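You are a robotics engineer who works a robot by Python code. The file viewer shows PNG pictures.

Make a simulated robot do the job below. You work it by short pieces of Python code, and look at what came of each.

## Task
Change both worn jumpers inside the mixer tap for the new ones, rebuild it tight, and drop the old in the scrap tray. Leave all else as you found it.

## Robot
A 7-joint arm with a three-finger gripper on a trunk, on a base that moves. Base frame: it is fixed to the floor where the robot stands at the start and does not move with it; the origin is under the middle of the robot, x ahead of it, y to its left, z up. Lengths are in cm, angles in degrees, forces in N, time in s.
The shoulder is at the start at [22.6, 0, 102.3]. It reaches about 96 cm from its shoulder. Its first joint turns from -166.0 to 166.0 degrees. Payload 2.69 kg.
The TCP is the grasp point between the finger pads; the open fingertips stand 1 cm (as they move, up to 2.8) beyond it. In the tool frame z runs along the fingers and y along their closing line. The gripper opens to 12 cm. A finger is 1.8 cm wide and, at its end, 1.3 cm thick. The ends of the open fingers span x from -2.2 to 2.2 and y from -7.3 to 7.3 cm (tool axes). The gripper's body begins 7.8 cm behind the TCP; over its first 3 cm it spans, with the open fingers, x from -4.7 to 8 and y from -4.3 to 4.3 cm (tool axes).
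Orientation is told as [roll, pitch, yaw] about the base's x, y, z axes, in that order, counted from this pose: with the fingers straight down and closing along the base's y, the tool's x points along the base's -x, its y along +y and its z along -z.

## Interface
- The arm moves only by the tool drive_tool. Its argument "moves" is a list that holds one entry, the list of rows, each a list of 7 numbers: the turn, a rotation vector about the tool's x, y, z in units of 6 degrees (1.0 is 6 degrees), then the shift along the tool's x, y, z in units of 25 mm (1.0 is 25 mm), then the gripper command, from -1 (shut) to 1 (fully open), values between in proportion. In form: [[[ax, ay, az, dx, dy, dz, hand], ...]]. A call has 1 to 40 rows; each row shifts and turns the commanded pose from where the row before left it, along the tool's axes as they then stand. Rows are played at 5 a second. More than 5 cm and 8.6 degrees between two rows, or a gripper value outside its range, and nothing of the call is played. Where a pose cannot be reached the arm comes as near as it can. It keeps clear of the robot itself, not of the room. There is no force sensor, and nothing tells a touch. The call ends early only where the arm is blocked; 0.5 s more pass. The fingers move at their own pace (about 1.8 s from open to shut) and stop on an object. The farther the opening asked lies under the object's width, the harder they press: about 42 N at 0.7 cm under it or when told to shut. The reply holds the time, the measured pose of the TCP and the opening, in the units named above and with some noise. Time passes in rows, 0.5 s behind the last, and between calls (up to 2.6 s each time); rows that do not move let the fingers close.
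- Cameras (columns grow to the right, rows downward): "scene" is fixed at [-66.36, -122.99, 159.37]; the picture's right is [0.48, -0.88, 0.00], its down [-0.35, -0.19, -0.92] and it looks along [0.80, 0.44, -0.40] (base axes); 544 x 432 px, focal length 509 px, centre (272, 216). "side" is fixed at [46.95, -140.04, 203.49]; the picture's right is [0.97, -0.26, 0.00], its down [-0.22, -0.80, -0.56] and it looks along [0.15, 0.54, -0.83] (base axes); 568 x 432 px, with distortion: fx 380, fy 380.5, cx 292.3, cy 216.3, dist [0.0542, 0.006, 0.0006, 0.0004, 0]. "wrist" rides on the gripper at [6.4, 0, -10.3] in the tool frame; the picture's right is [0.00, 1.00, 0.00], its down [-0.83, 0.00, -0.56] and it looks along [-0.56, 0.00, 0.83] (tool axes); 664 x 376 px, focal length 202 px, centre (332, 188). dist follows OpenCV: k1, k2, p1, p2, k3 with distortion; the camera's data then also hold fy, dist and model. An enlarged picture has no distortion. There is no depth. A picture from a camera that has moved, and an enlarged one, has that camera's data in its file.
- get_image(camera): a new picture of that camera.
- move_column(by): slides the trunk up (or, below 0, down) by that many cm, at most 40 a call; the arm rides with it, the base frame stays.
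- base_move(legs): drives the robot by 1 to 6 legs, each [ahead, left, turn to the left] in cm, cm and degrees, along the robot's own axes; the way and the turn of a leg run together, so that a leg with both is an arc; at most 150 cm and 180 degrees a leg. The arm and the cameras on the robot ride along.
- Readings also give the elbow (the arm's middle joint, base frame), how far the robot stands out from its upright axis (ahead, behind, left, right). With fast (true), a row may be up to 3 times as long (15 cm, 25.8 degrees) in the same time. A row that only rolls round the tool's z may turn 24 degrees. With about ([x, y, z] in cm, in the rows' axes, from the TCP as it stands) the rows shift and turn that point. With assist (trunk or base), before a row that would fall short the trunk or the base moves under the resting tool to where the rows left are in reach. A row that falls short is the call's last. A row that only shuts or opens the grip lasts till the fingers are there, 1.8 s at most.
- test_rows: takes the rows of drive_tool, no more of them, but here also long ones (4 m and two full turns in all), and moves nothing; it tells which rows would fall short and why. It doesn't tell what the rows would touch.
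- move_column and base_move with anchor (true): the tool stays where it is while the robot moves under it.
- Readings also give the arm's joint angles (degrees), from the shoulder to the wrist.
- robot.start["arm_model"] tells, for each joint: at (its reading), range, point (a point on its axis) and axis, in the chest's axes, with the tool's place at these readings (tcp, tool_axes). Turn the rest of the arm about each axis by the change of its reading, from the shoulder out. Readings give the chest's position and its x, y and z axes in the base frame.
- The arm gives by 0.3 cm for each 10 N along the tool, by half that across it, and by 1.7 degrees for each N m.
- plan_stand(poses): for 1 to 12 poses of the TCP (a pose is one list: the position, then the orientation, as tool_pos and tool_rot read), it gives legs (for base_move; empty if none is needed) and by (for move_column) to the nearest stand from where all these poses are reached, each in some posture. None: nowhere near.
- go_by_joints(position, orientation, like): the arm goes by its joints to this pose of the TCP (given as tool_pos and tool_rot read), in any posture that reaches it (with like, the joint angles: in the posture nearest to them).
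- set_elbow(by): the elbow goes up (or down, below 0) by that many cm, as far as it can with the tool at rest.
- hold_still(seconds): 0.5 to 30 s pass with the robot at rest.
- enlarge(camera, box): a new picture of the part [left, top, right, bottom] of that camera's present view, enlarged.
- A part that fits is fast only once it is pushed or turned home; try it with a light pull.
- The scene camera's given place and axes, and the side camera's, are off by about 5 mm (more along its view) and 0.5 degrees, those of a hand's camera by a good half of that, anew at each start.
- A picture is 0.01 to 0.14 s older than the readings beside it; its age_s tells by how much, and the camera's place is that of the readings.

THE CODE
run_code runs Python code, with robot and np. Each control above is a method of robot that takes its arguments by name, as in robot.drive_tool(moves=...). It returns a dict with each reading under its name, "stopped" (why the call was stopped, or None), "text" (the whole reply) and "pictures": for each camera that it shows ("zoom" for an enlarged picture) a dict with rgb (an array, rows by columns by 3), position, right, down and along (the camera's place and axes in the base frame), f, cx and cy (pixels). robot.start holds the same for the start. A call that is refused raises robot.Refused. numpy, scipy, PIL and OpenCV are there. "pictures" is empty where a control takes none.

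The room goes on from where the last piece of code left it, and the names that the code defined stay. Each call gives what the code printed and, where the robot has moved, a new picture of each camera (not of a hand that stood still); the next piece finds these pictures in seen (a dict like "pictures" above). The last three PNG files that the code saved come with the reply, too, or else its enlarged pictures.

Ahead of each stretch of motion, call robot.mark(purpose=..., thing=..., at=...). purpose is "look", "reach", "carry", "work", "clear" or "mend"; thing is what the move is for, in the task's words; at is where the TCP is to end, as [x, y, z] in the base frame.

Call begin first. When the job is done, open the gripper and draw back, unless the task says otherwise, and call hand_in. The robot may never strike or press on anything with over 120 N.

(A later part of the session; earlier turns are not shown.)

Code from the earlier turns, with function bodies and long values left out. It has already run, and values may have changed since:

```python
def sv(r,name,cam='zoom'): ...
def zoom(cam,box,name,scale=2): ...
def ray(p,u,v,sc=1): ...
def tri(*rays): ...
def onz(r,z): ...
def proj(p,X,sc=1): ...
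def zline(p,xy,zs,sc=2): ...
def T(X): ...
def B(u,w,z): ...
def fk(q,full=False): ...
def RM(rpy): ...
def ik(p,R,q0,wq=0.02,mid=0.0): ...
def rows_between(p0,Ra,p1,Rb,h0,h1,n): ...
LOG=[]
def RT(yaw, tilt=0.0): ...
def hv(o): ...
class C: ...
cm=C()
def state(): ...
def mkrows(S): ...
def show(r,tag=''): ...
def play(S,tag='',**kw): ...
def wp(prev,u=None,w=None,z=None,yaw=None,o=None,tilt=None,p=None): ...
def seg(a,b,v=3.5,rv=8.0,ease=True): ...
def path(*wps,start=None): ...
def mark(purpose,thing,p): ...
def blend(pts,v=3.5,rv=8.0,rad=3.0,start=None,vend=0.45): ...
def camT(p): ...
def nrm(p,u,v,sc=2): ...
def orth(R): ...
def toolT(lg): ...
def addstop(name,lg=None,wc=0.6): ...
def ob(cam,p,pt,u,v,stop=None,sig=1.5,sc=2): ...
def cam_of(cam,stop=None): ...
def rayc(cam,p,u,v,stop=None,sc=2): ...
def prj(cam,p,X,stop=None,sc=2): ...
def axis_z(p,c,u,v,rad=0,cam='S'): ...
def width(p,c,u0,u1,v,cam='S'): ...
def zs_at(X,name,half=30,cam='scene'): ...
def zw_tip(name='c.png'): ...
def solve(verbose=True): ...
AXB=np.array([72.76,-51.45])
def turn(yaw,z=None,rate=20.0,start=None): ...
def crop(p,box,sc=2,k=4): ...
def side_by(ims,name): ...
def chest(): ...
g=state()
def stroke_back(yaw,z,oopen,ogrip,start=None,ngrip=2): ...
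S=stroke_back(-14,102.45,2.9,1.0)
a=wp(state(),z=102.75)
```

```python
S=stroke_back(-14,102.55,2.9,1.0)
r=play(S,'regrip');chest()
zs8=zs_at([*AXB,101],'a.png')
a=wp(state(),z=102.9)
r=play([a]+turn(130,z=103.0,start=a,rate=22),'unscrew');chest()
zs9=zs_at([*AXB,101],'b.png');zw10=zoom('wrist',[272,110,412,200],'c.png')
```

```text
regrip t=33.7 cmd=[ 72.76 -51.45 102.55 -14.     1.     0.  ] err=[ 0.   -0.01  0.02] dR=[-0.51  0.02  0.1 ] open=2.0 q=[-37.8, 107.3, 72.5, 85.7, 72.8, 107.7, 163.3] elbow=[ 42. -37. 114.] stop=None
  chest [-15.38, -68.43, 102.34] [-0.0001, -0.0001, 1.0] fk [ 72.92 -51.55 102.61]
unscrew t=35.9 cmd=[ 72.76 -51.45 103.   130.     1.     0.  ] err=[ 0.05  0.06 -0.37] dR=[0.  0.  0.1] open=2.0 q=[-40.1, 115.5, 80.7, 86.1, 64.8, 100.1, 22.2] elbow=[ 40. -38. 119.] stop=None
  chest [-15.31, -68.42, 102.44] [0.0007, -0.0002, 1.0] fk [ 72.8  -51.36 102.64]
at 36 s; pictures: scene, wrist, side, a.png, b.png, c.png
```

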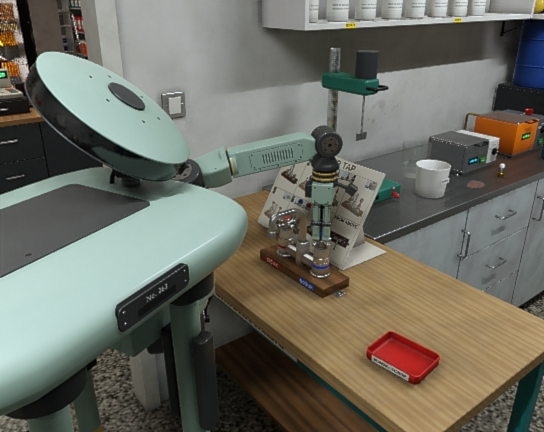

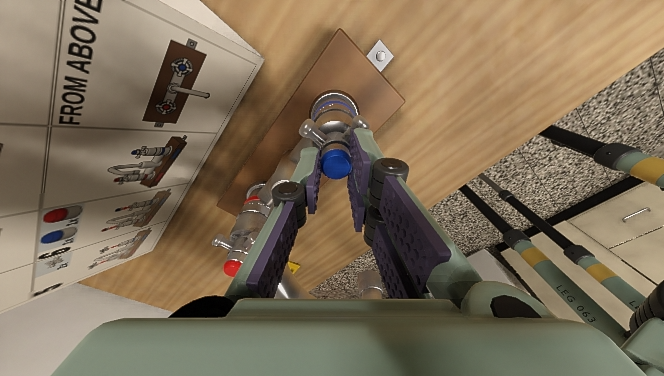

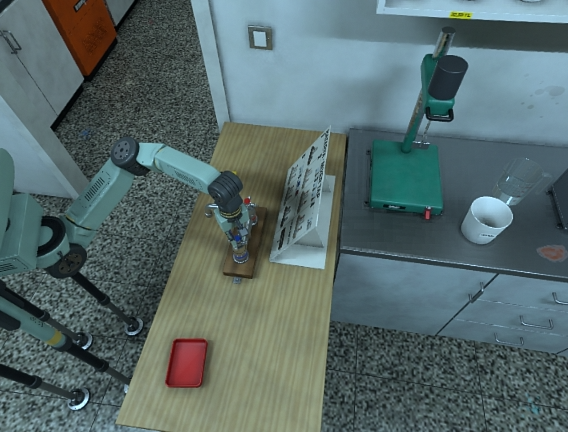

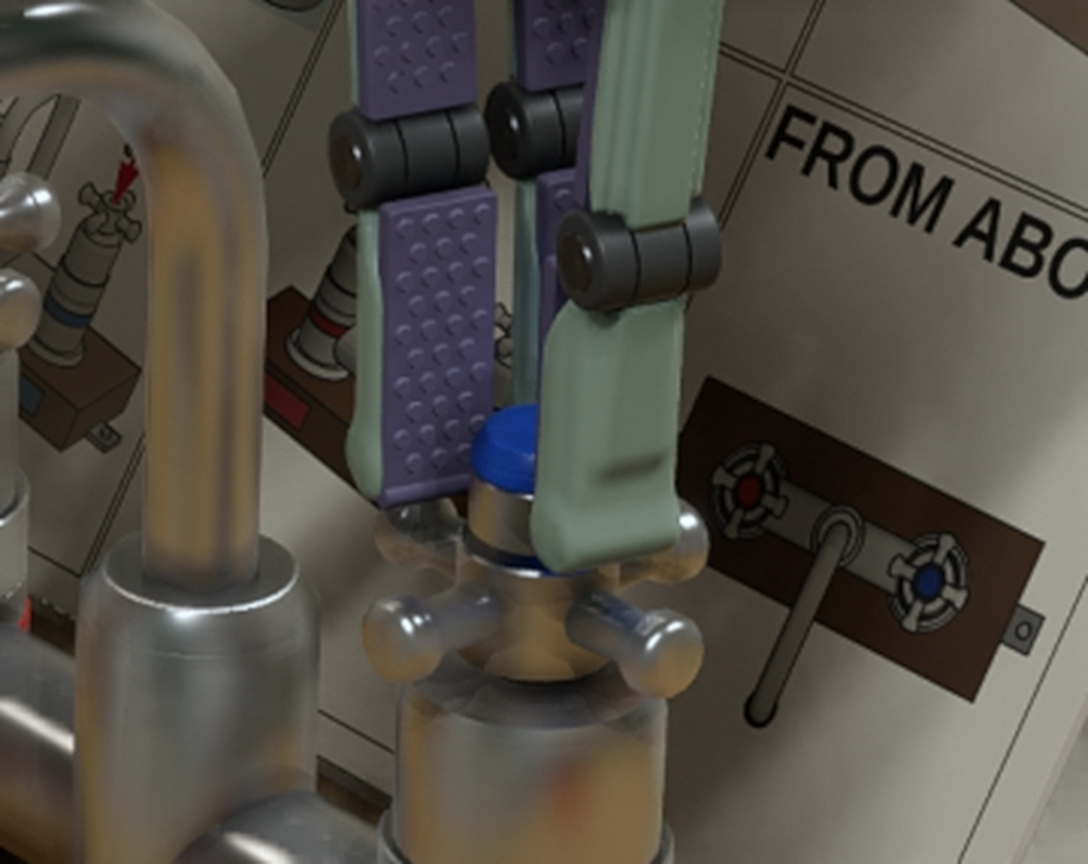

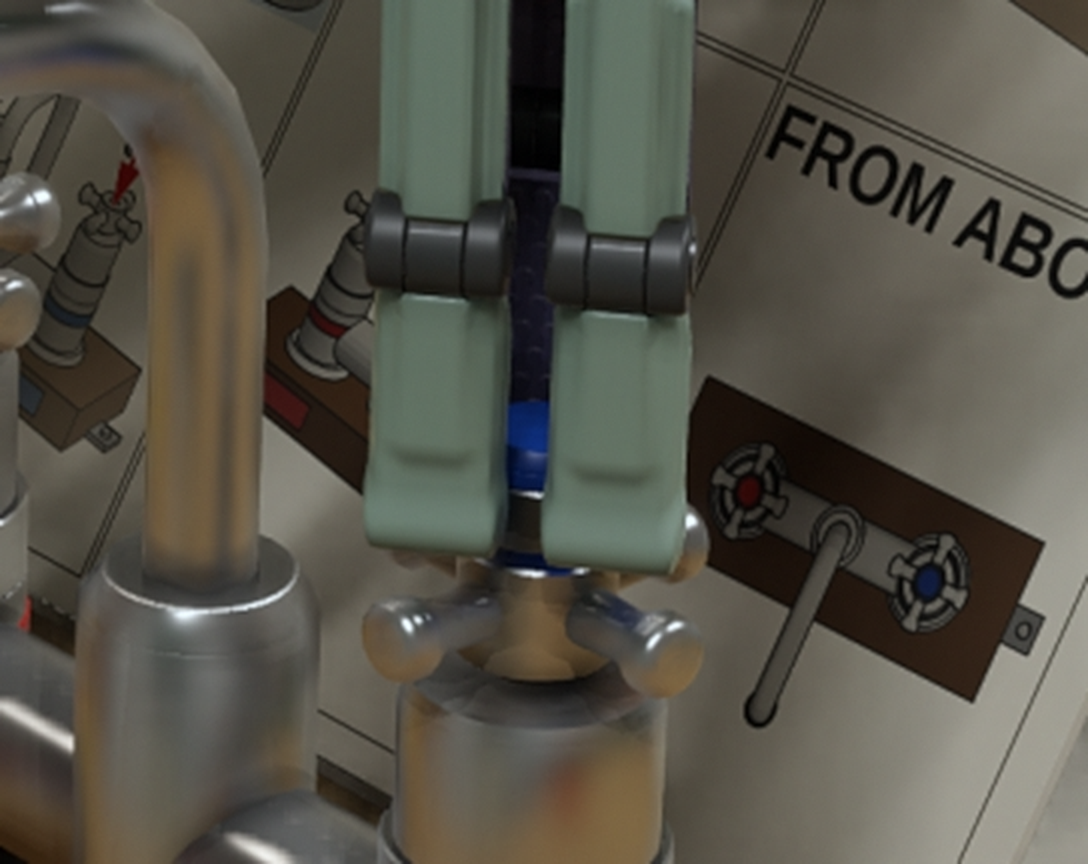

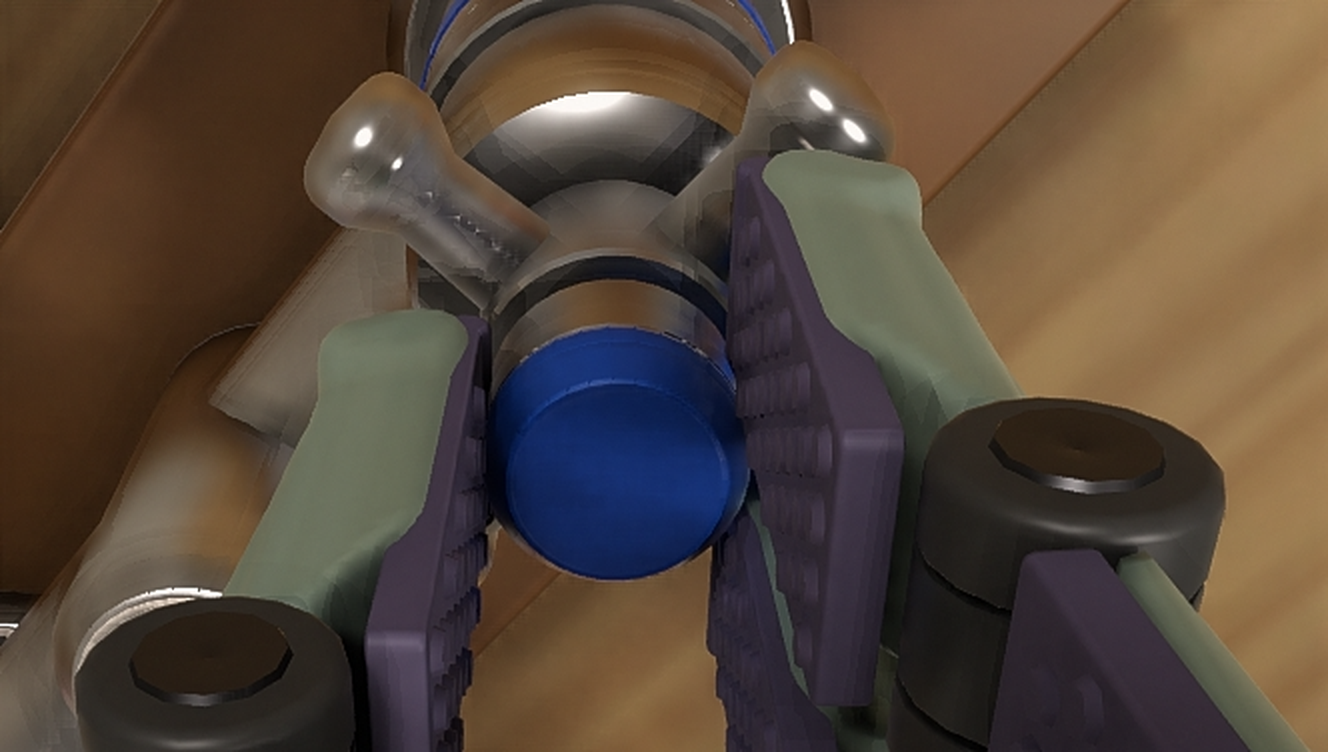

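```python
r=play(turn(315,z=103.15,rate=22),'unscrew');chest()
zw11=zoom('wrist',[272,110,412,200],'c.png')
```

```text
unscrew t=38.2 cmd=[ 72.76 -51.45 103.15 315.     1.     0.  ] err=[ 0.05  0.01 -0.5 ] dR=[-0.35  0.21  0.1 ] open=1.97 q=[-40.4, 118.5, 83.6, 85.7, 61.4, 97.6, -161.3] elbow=[ 40. -39. 120.] stop=None
  chest [-15.24, -68.34, 102.49] [0.0007, -0.0003, 1.0] fk [ 72.86 -51.4  102.88]
at 38 s; pictures: scene, wrist, side, c.png
```

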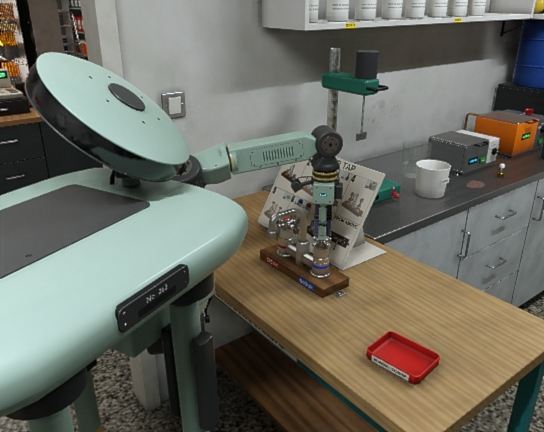

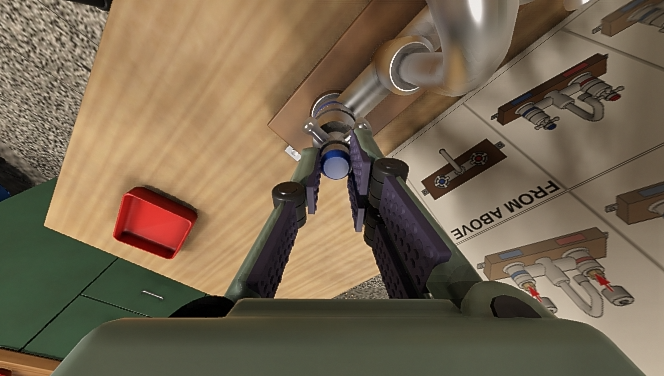

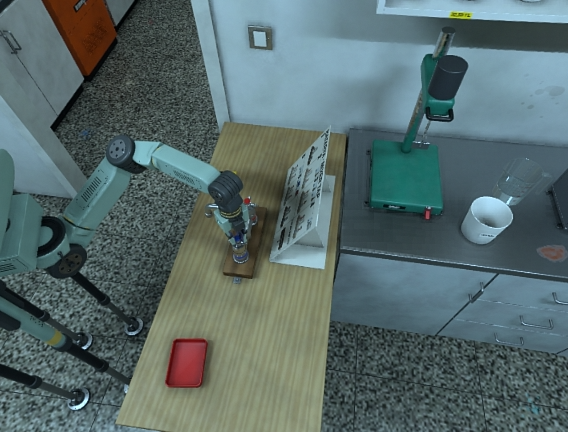

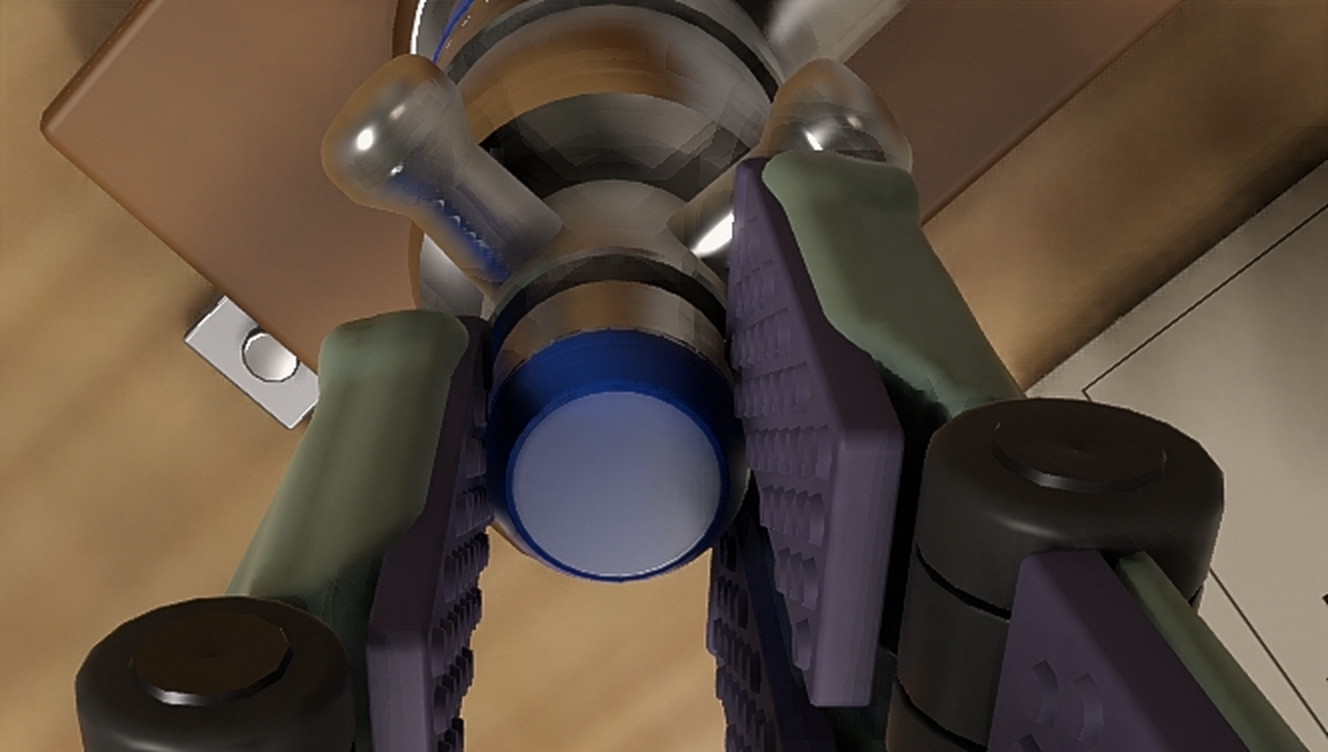

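```python
S=stroke_back(-14,102.6,2.9,1.0)
r=play(S,'regrip');chest()
a=wp(state(),z=102.95)
r=play([a]+turn(120,z=103.05,start=a,rate=22),'unscrew');chest()
zs9=zs_at([*AXB,101],'b.png');zw10=zoom('wrist',[272,110,412,200],'c.png')
```

```text
regrip t=43.1 cmd=[ 72.76 -51.45 102.6  -14.     1.     0.  ] err=[-0.    0.08  0.18] dR=[-0.32 -0.02  0.1 ] open=1.96 q=[-38.0, 106.8, 71.8, 86.2, 73.4, 108.3, 162.9] elbow=[ 42. -37. 114.] stop=None
  chest [-15.41, -68.52, 102.42] [-0.0001, -0.0001, 1.0] fk [ 72.7  -51.51 102.73]
unscrew t=45.3 cmd=[ 72.76 -51.45 103.05 120.     1.     0.  ] err=[ 0.16  0.14 -0.26] dR=[-0.4  -0.11 -0.2 ] open=1.96 q=[-40.3, 116.5, 81.7, 86.0, 63.6, 99.0, 33.2] elbow=[ 40. -38. 119.] stop=None
  chest [-15.37, -68.54, 102.46] [0.0005, -0.0003, 1.0] fk [ 72.85 -51.53 102.71]
at 45 s; pictures: scene, wrist, side, b.png, c.png
```

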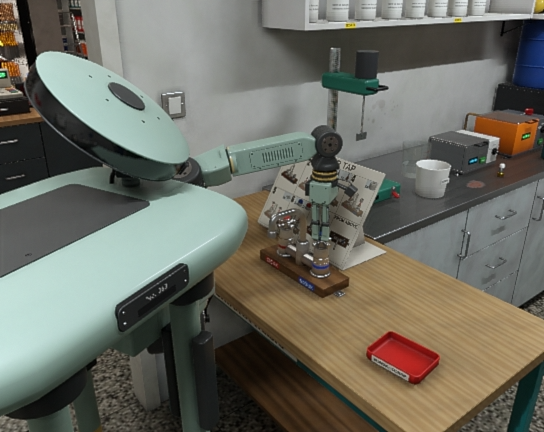

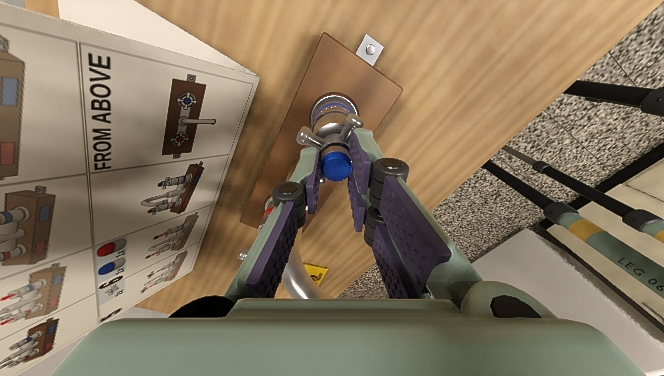

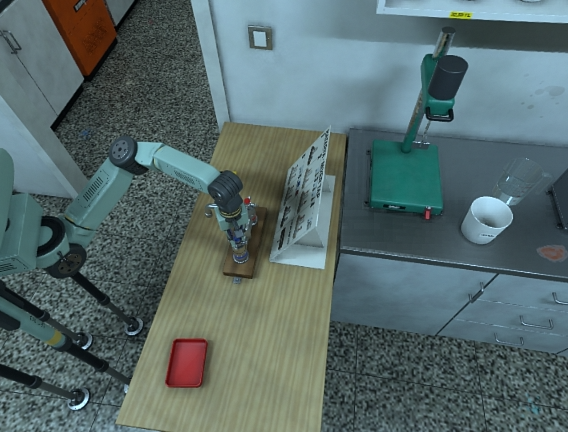

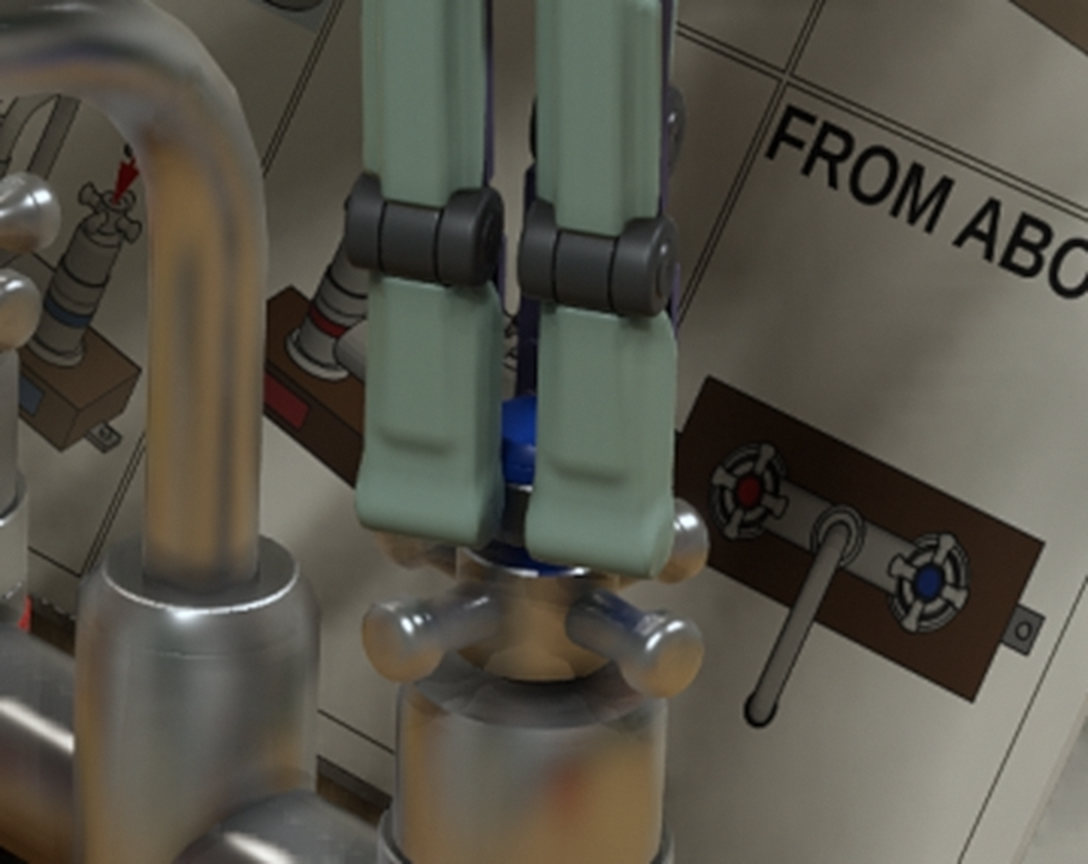

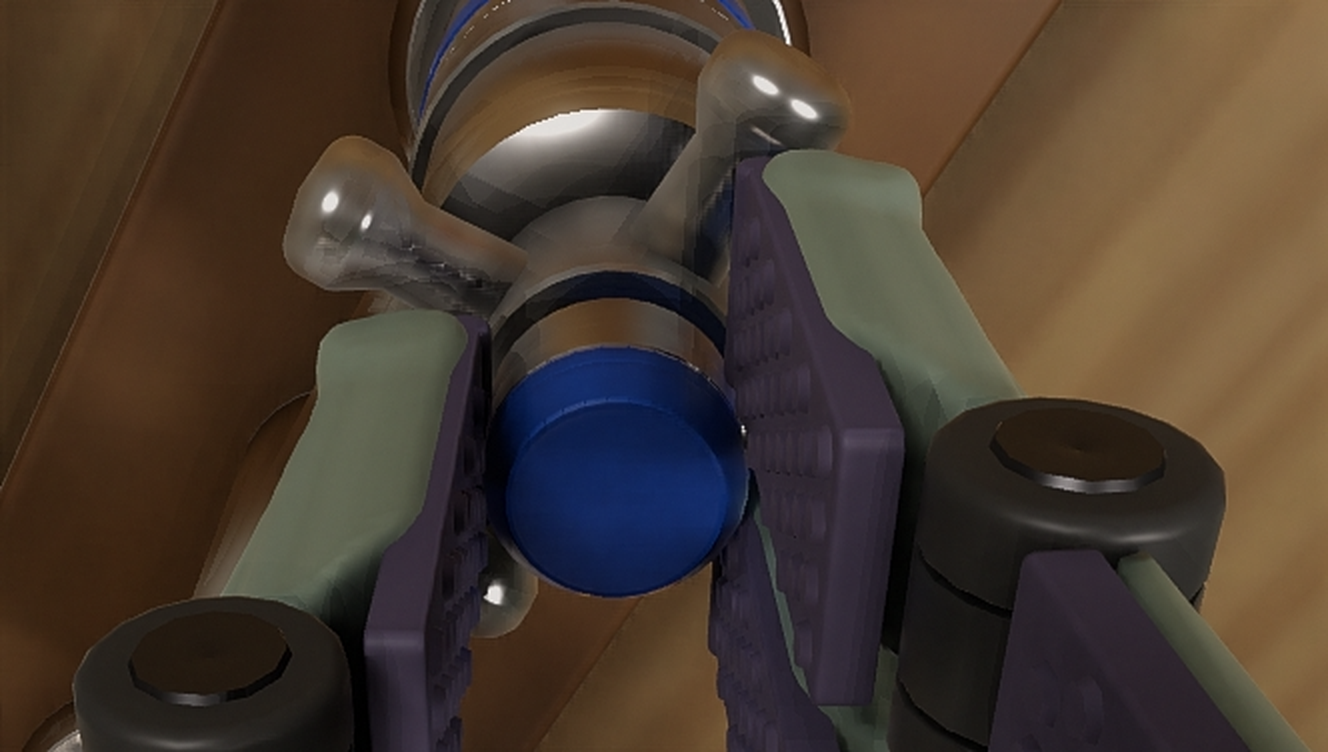

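```python
r=play(turn(220,z=103.15,rate=22),'unscrew');chest()
if LOG[-1]['p'][2]-cm.p[2]<-0.2:
    r=play(turn(315,z=103.25,rate=22),'unscrew');chest()
zs9=zs_at([*AXB,101],'b.png');zw11=zoom('wrist',[272,110,412,200],'c.png')
```

```text
unscrew t=46.8 cmd=[ 72.76 -51.45 103.15 220.     1.     0.  ] err=[ 0.11  0.1  -0.4 ] dR=[ 0.14 -0.01  0.  ] open=1.96 q=[-40.1, 116.0, 81.0, 86.0, 64.5, 99.9, -67.5] elbow=[ 40. -38. 118.] stop=None
  chest [-15.32, -68.51, 102.32] [0.0008, -0.0002, 1.0] fk [ 72.84 -51.43 102.67]
unscrew t=48.3 cmd=[ 72.76 -51.45 103.25 315.     1.     0.  ] err=[ 0.01  0.07 -0.47] dR=[0.07 0.64 0.3 ] open=1.96 q=[-40.1, 117.8, 83.0, 85.5, 62.2, 98.7, -161.8] elbow=[ 40. -38. 119.] stop=None
  chest [-15.35, -68.5, 102.3] [0.0005, -0.0001, 1.0] fk [ 72.76 -51.51 102.7 ]
at 48 s; pictures: scene, wrist, side, b.png, c.png
```

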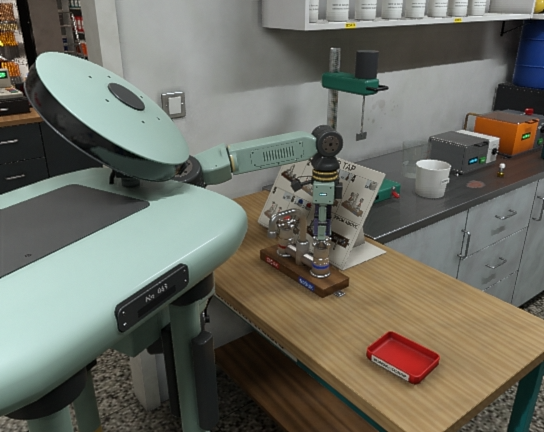

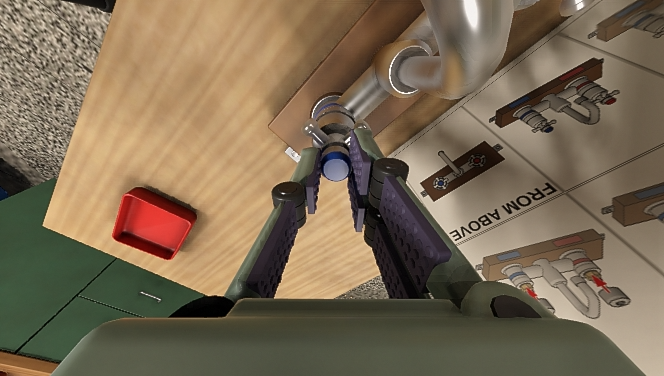

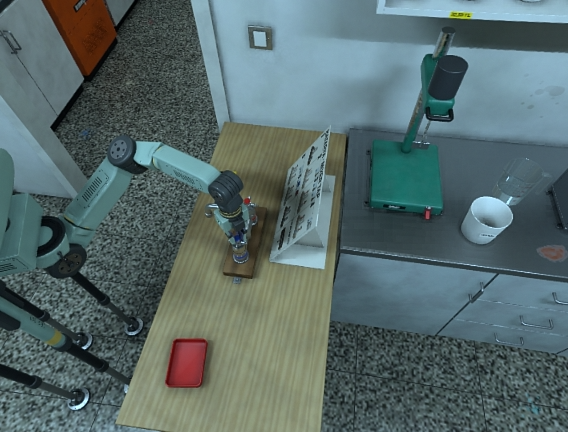

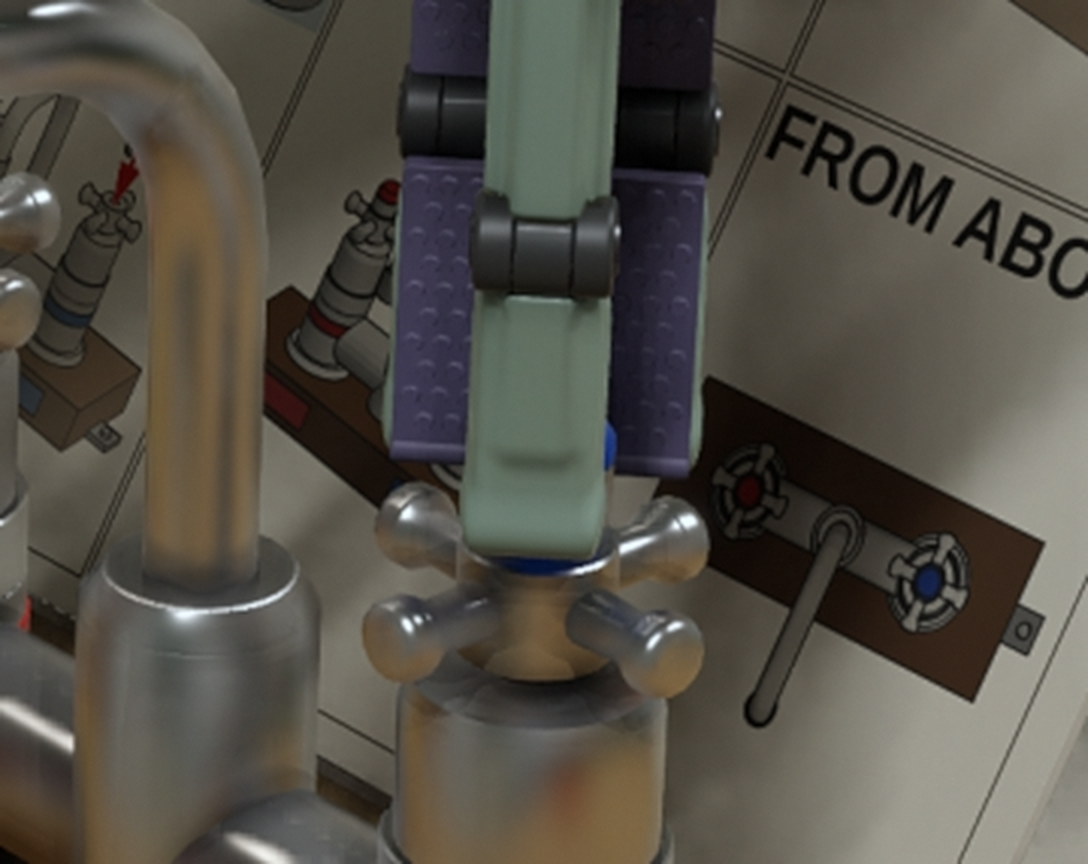

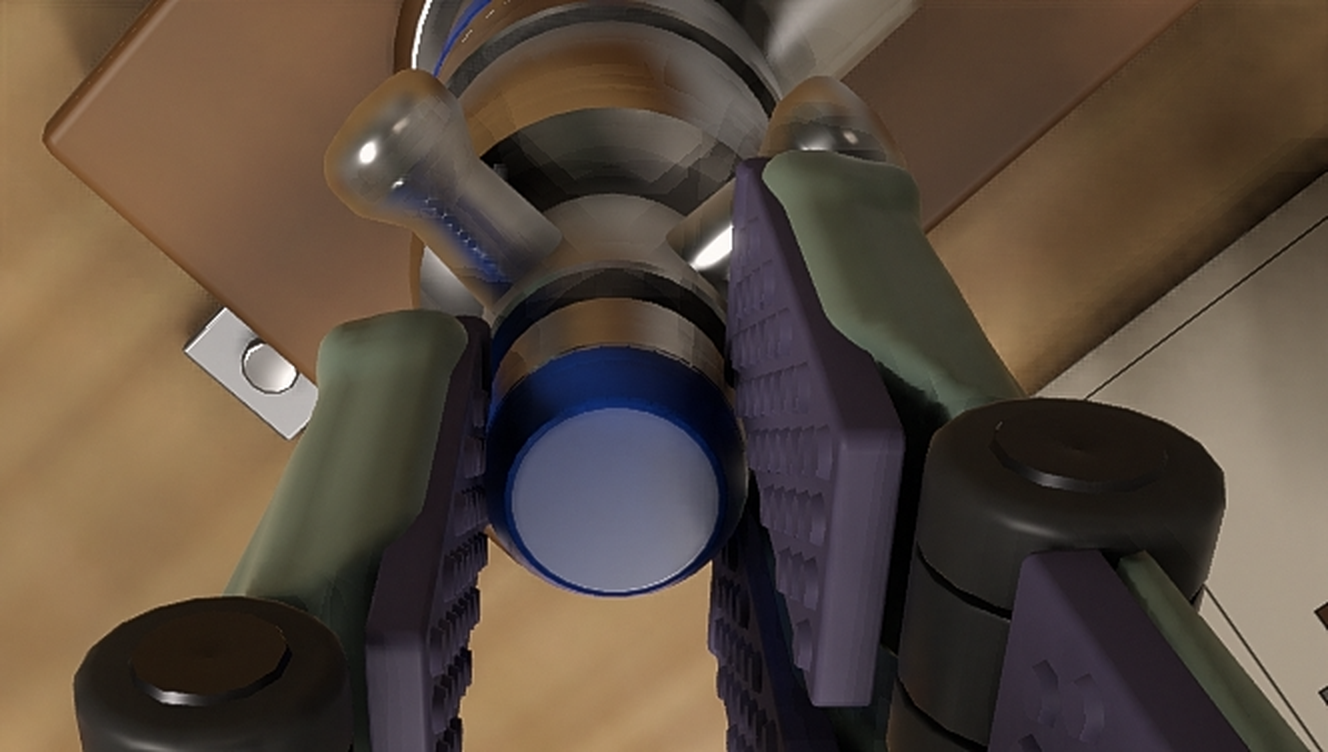

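```python
def held(): return LOG[-1]['p'][2]-cm.p[2]<-0.2
S=stroke_back(-14,102.7,2.9,1.0)
r=play(S,'regrip');chest()
a=wp(state(),z=103.1)
r=play([a]+turn(135,z=103.25,start=a,rate=22),'unscrew');chest()
zs9=zs_at([*AXB,101],'b.png');zw10=zoom('wrist',[272,110,412,200],'c.png')
```

```text
regrip t=53.2 cmd=[ 72.76 -51.45 102.7  -14.     1.     0.  ] err=[0.05 0.07 0.15] dR=[0. 0. 0.] open=1.96 q=[-37.6, 106.3, 71.5, 86.1, 74.1, 108.8, 163.0] elbow=[ 42. -37. 113.] stop=None
  chest [-15.45, -68.45, 102.56] [0.0, 0.0, 1.0] fk [ 72.74 -51.51 102.74]
unscrew t=55.5 cmd=[ 72.76 -51.45 103.25 135.     1.     0.  ] err=[ 0.07  0.09 -0.02] dR=[ 0.07 -0.07  0.4 ] open=1.96 q=[-39.7, 115.1, 79.6, 85.4, 65.5, 101.3, 16.9] elbow=[ 41. -38. 118.] stop=None
  chest [-15.45, -68.45, 102.52] [-0.0001, 0.0, 1.0] fk [ 72.78 -51.43 103.37]
at 55 s; pictures: scene, wrist, side, b.png, c.png
```

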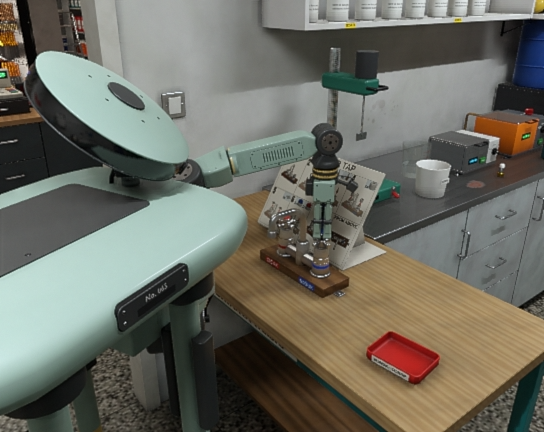

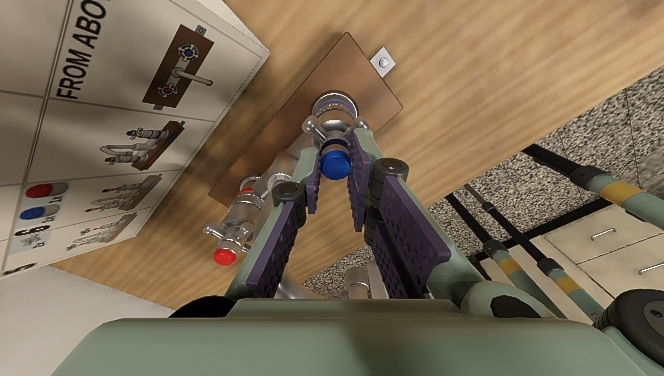

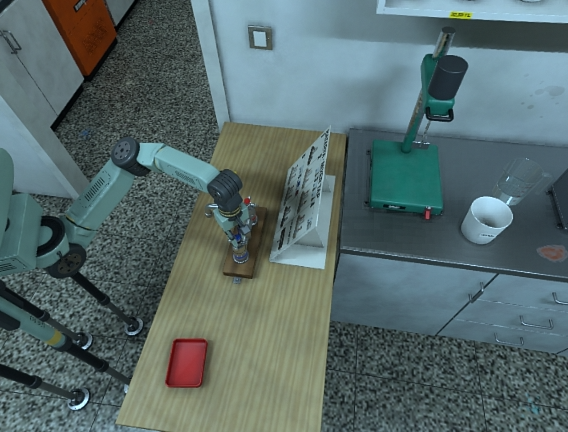

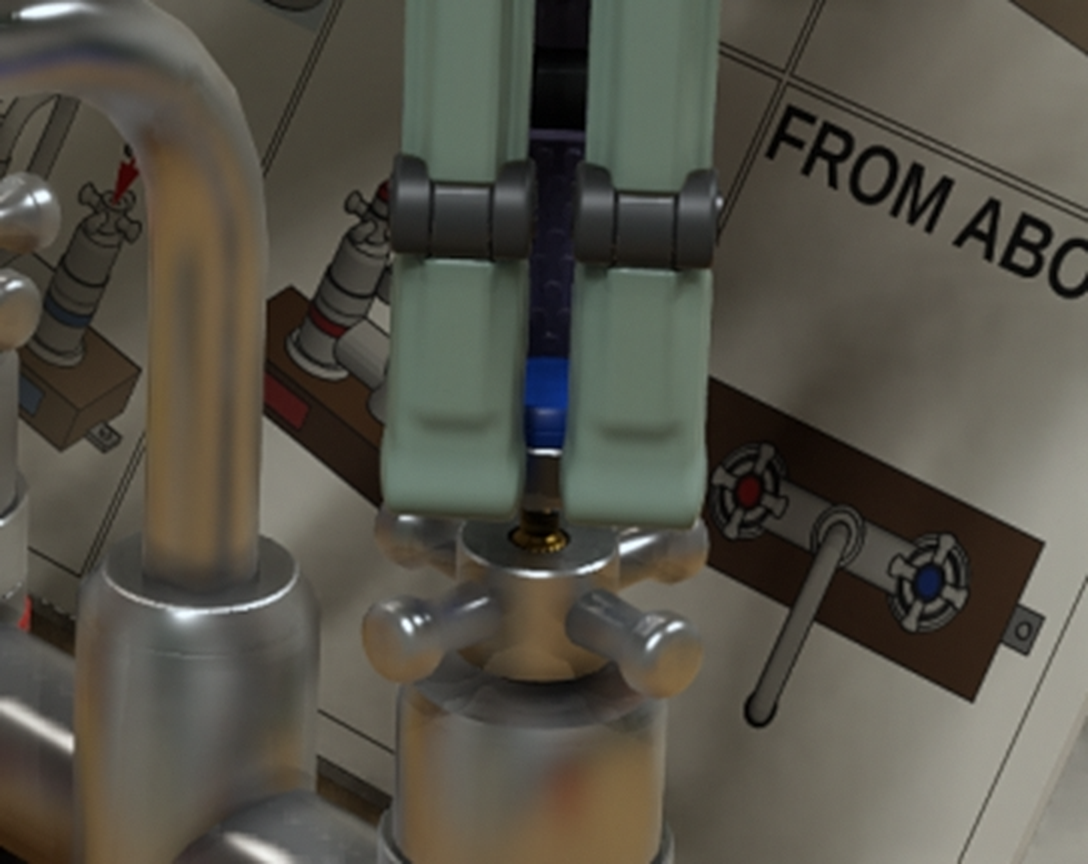

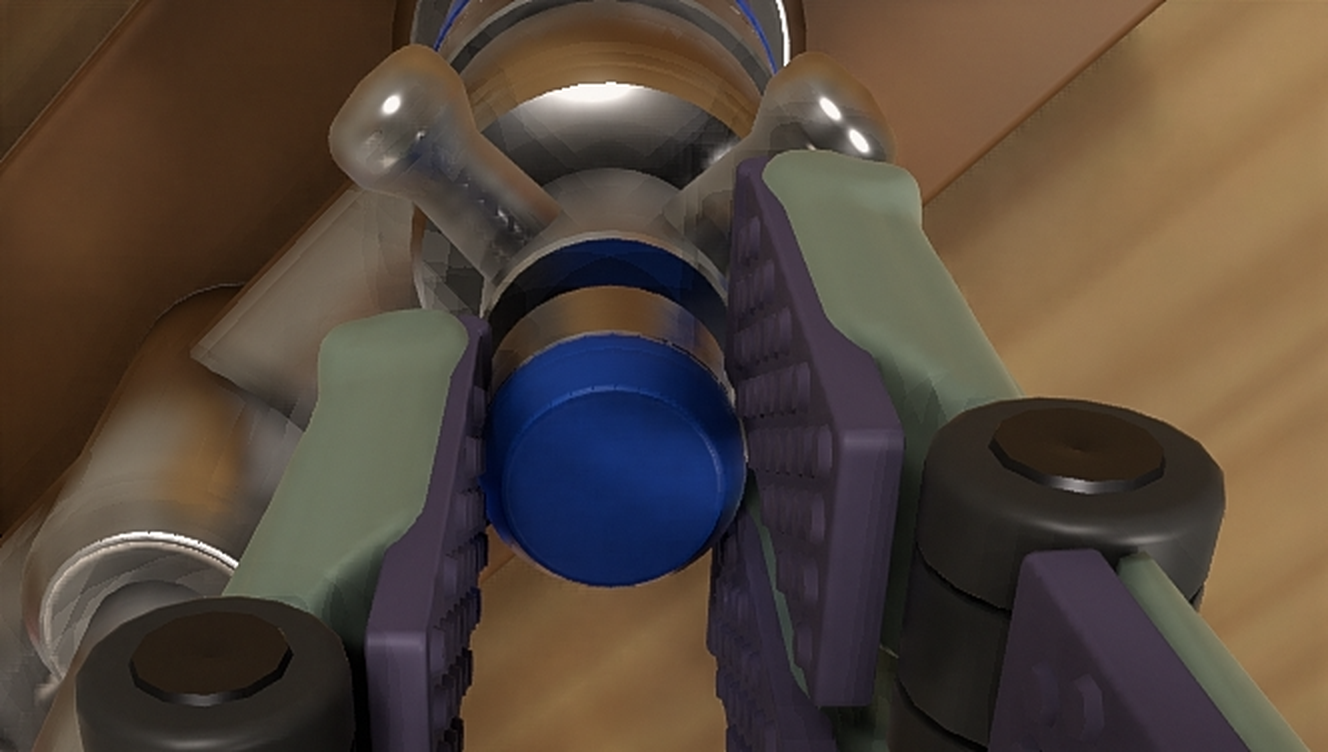

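```python
PARK={'capB':np.array([58.,-60.])}
def slow(a,z,v=0.7): return seg(a,wp(a,z=z),v=v,ease=False)
P=PARK['capB']
S=blend([dict(z=105.2),dict(p=[66,-56,104.3]),dict(p=[*P,93.5]),dict(z=90.2)],v=3.5,rad=2.5)
S+=slow(S[-1],89.1,0.55)
mark('carry','blue cap',S[-1])
r=play(S,'park');chest();addstop('D')
zs11=zs_at([*P,88],'a.png');zs12=zs_at([*AXB,99],'b.png',half=22);zd12=zs_at([*AXB,99],'c.png',half=18,cam='side')
```

```text
park t=58.3 cmd=[ 58.  -60.   89.1 135.    1.    0. ] err=[ 0.04 -0.05 -0.07] dR=[ 0.07 -0.07  0.3 ] open=1.96 q=[-52.4, 105.9, 79.8, 128.9, 71.4, 87.7, -9.9] elbow=[ 35. -32. 113.] stop=None
  chest [-15.43, -68.45, 102.45] [0.0, 0.0, 1.0] fk [ 57.96 -60.15  89.08]
at 58 s; pictures: scene, wrist, side, a.png, b.png, c.png
```

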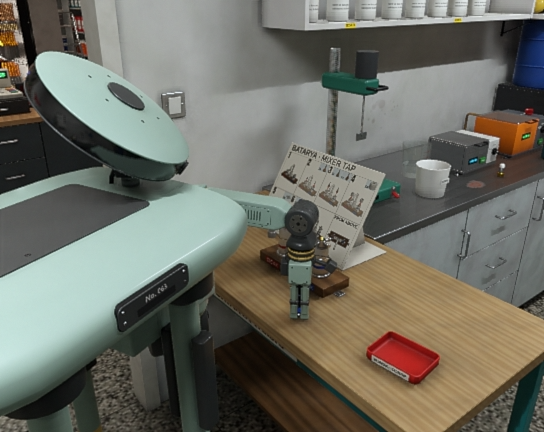

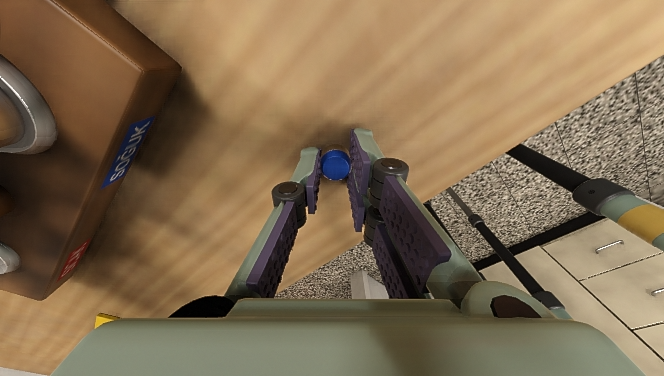

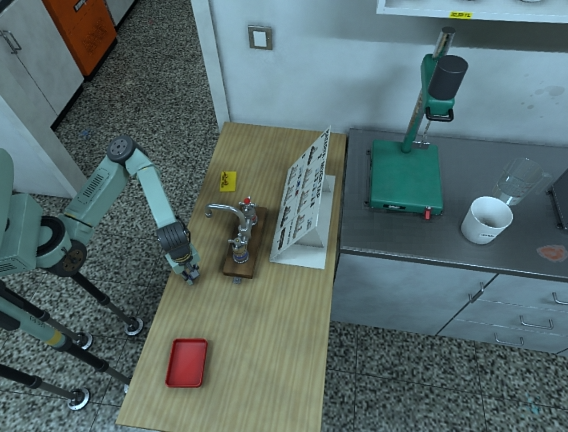

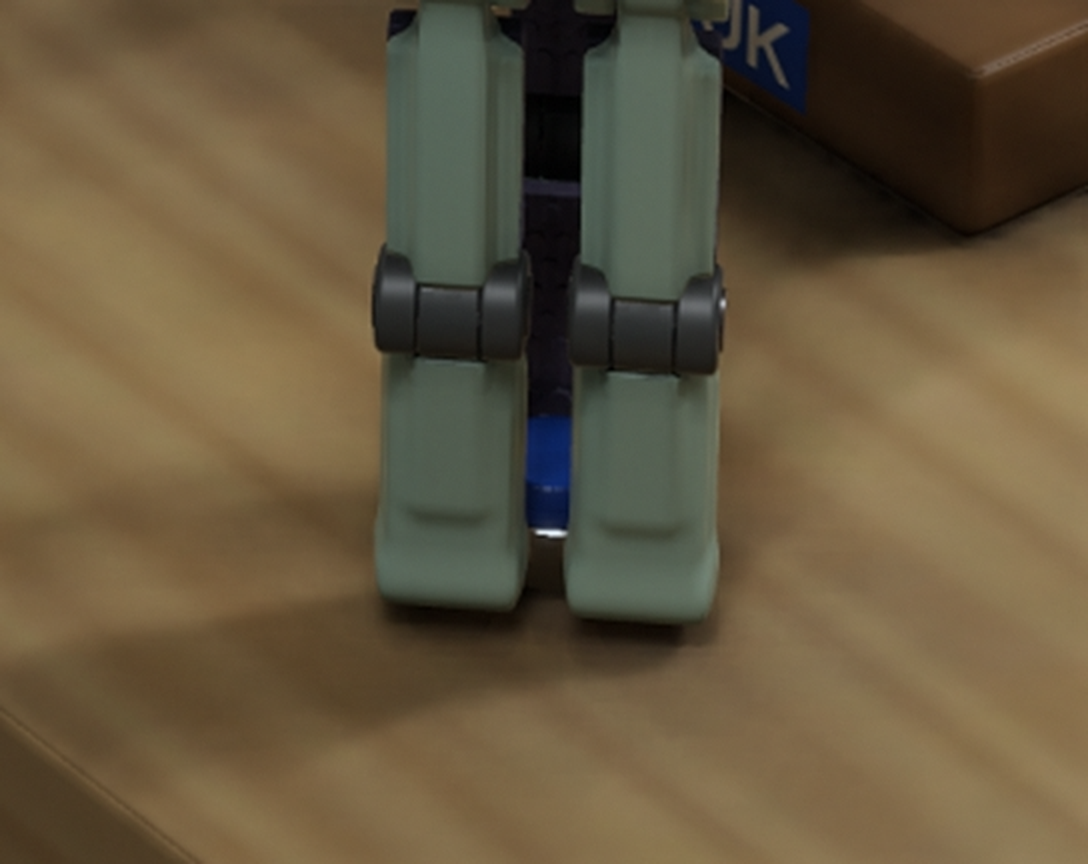

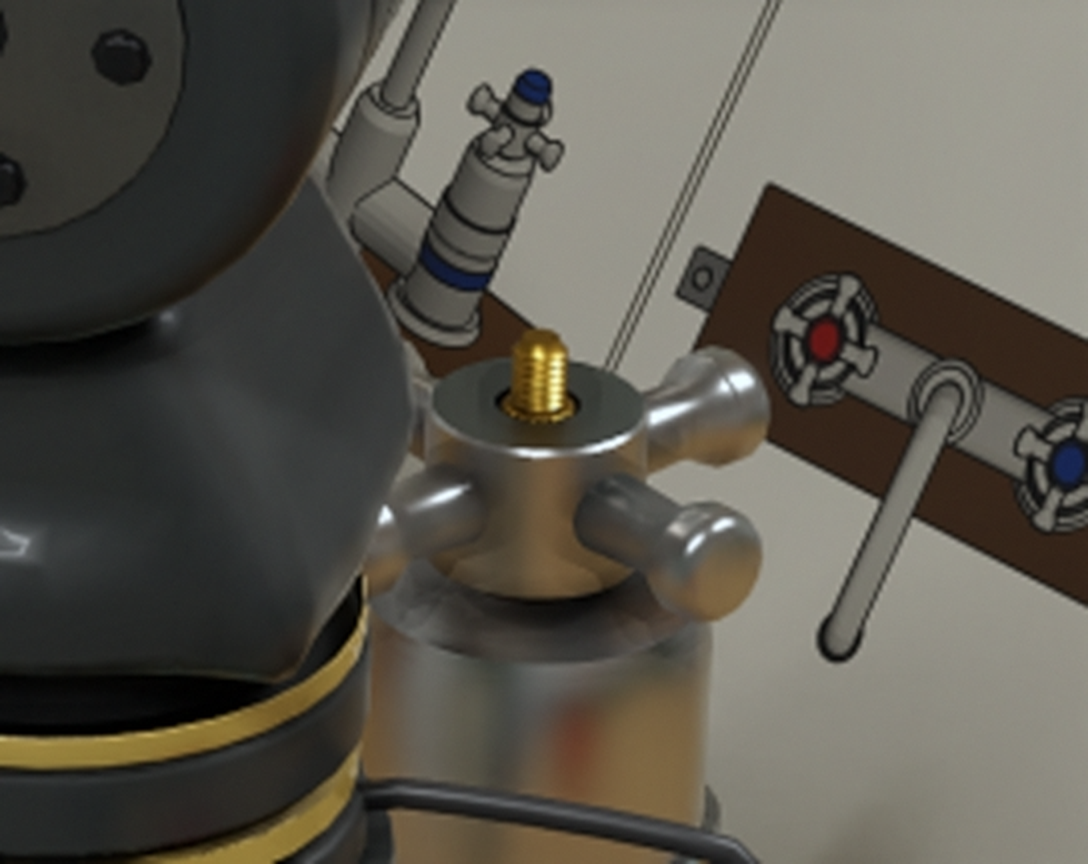

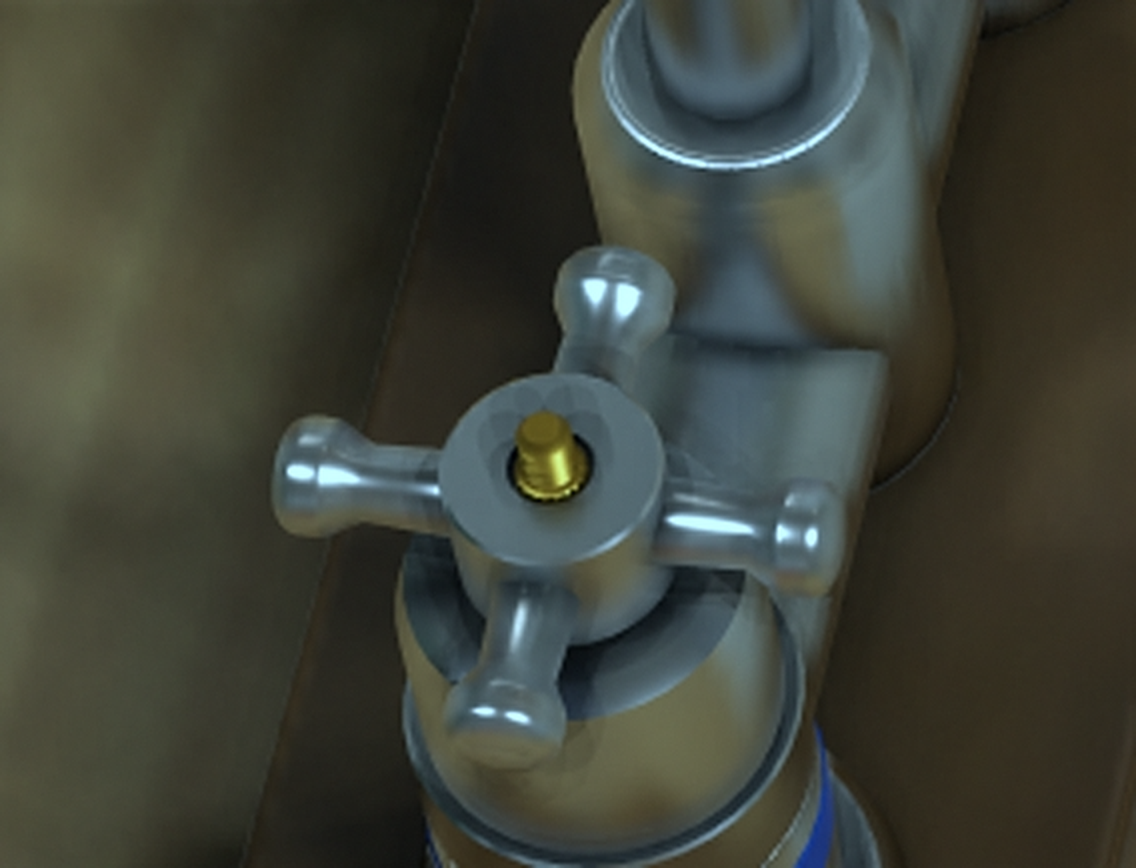

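```python
def blend(pts,v=3.5,rv=8.0,rad=3.0,start=None,vend=0.45):
    """flowing path through waypoints (dicts), corners rounded, eased at both ends; the opening steps at waypoints"""
    a=state() if start is None else start;P=[a]
    for d in pts: P.append(wp(P[-1],**d))
    P=np.array(P);O=P[:,4].copy();P[:,4]=np.arange(len(P))
    def L(a,b): return max(np.linalg.norm(b[:3]-a[:3])/v,np.hypot(b[3]-a[3],b[5]-a[5])/rv,1e-3)
    D=[P[0]]
    for i in range(1,len(P)-1):
        l0=np.linalg.norm(P[i,:3]-P[i-1,:3])+1e-6;l1=np.linalg.norm(P[i+1,:3]-P[i,:3])+1e-6
        A=P[i]+(P[i-1]-P[i])*min(rad/l0,0.45);Cc=P[i]+(P[i+1]-P[i])*min(rad/l1,0.45)
        for t in np.linspace(0,1,9): D.append((1-t)**2*A+2*t*(1-t)*P[i]+t*t*Cc)
    D.append(P[-1]);D=np.array(D)
    sl=np.r_[0,np.cumsum([L(D[i],D[i+1]) for i in range(len(D)-1)])]
    n=int(np.ceil(sl[-1]+2*(1-vend)));wt=np.ones(n)
    if n>2: wt[0]=wt[-1]=vend
    ts=np.cumsum(wt)/wt.sum()*sl[-1]
    S=[np.array([np.interp(t,sl,D[:,k]) for k in range(6)]) for t in ts]
    for x in S: x[4]=O[min(len(O)-1,int(np.ceil(x[4]-1e-6)))]
    return S
def release(o,n=1,start=None):
    a=wp(state() if start is None else start,o=o);return [a]*n
mark('clear','blue cap',wp(state(),z=94))
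r=play(release(3.2),'open')
S=blend([dict(z=94),dict(p=[62,-57,103],yaw=105,o=7.5),dict(p=[*AXB,104],yaw=89),dict(z=101.5)],rad=2.5,rv=12)
S+=slow(S[-1],100.15,0.7)
mark('reach','cold handle',S[-1])
r=play(S,'handle_pre');chest()
zs13=zs_at([*P,88],'a.png',half=20);zs14=zs_at([*AXB,99],'b.png');zw14=zoom('wrist',[252,95,422,200],'c.png')
```

```text
open t=58.8 cmd=[ 58.  -60.   89.1 135.    3.2   0. ] err=[ 0.04 -0.03 -0.08] dR=[ 0.07 -0.07  0.3 ] open=3.14 q=[-52.5, 105.9, 79.9, 128.9, 71.4, 87.7, -9.8] elbow=[ 34. -33. 113.] stop=None
Traceback (most recent call last):
  File "code32", line 28, in <module>
    r=play(S,'handle_pre');chest()
  File "code10", line 27, in play
    r=robot.drive_tool(moves=[mkrows(part)],**kw)
Refused: row 4 steps farther than a row can; nothing moved
at 59 s; pictures: scene, wrist, side
```

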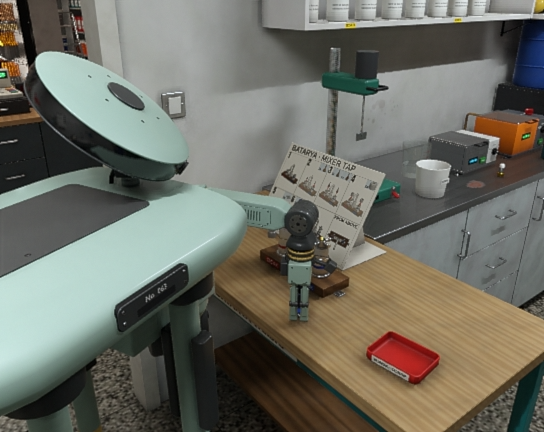

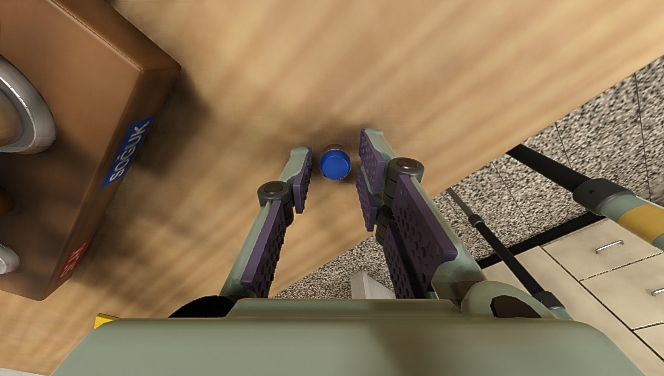

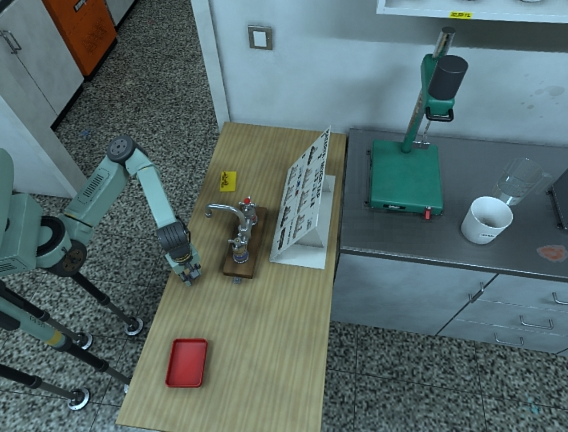

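```python
zw13=zoom('wrist',[272,110,412,200],'d.png')
S=blend([dict(z=94),dict(p=[62,-57,103],yaw=108,o=7.5),dict(p=[*AXB,104],yaw=89),dict(z=101.5)],rad=2.5)
S+=slow(S[-1],100.15,0.7)
mark('reach','cold handle',S[-1])
r=play(S,'handle_pre');chest()
zs13=zs_at([*P,88],'a.png',half=20);zs14=zs_at([*AXB,99],'b.png');zw14=zoom('wrist',[252,95,422,200],'c.png')
```

```text
handle_pre t=61.7 cmd=[ 72.76 -51.45 100.15  89.     7.5    0.  ] err=[ 0.18 -0.12 -0.19] dR=[-0.  -0.1  0.4] open=7.47 q=[-39.1, 107.6, 76.0, 88.4, 72.4, 103.8, 59.8] elbow=[ 41. -37. 114.] stop=None
  chest [-15.34, -68.54, 102.43] [0.0, -0.0001, 1.0] fk [ 72.99 -51.6  100.24]
at 62 s; pictures: scene, wrist, side, a.png, b.png, c.png
```

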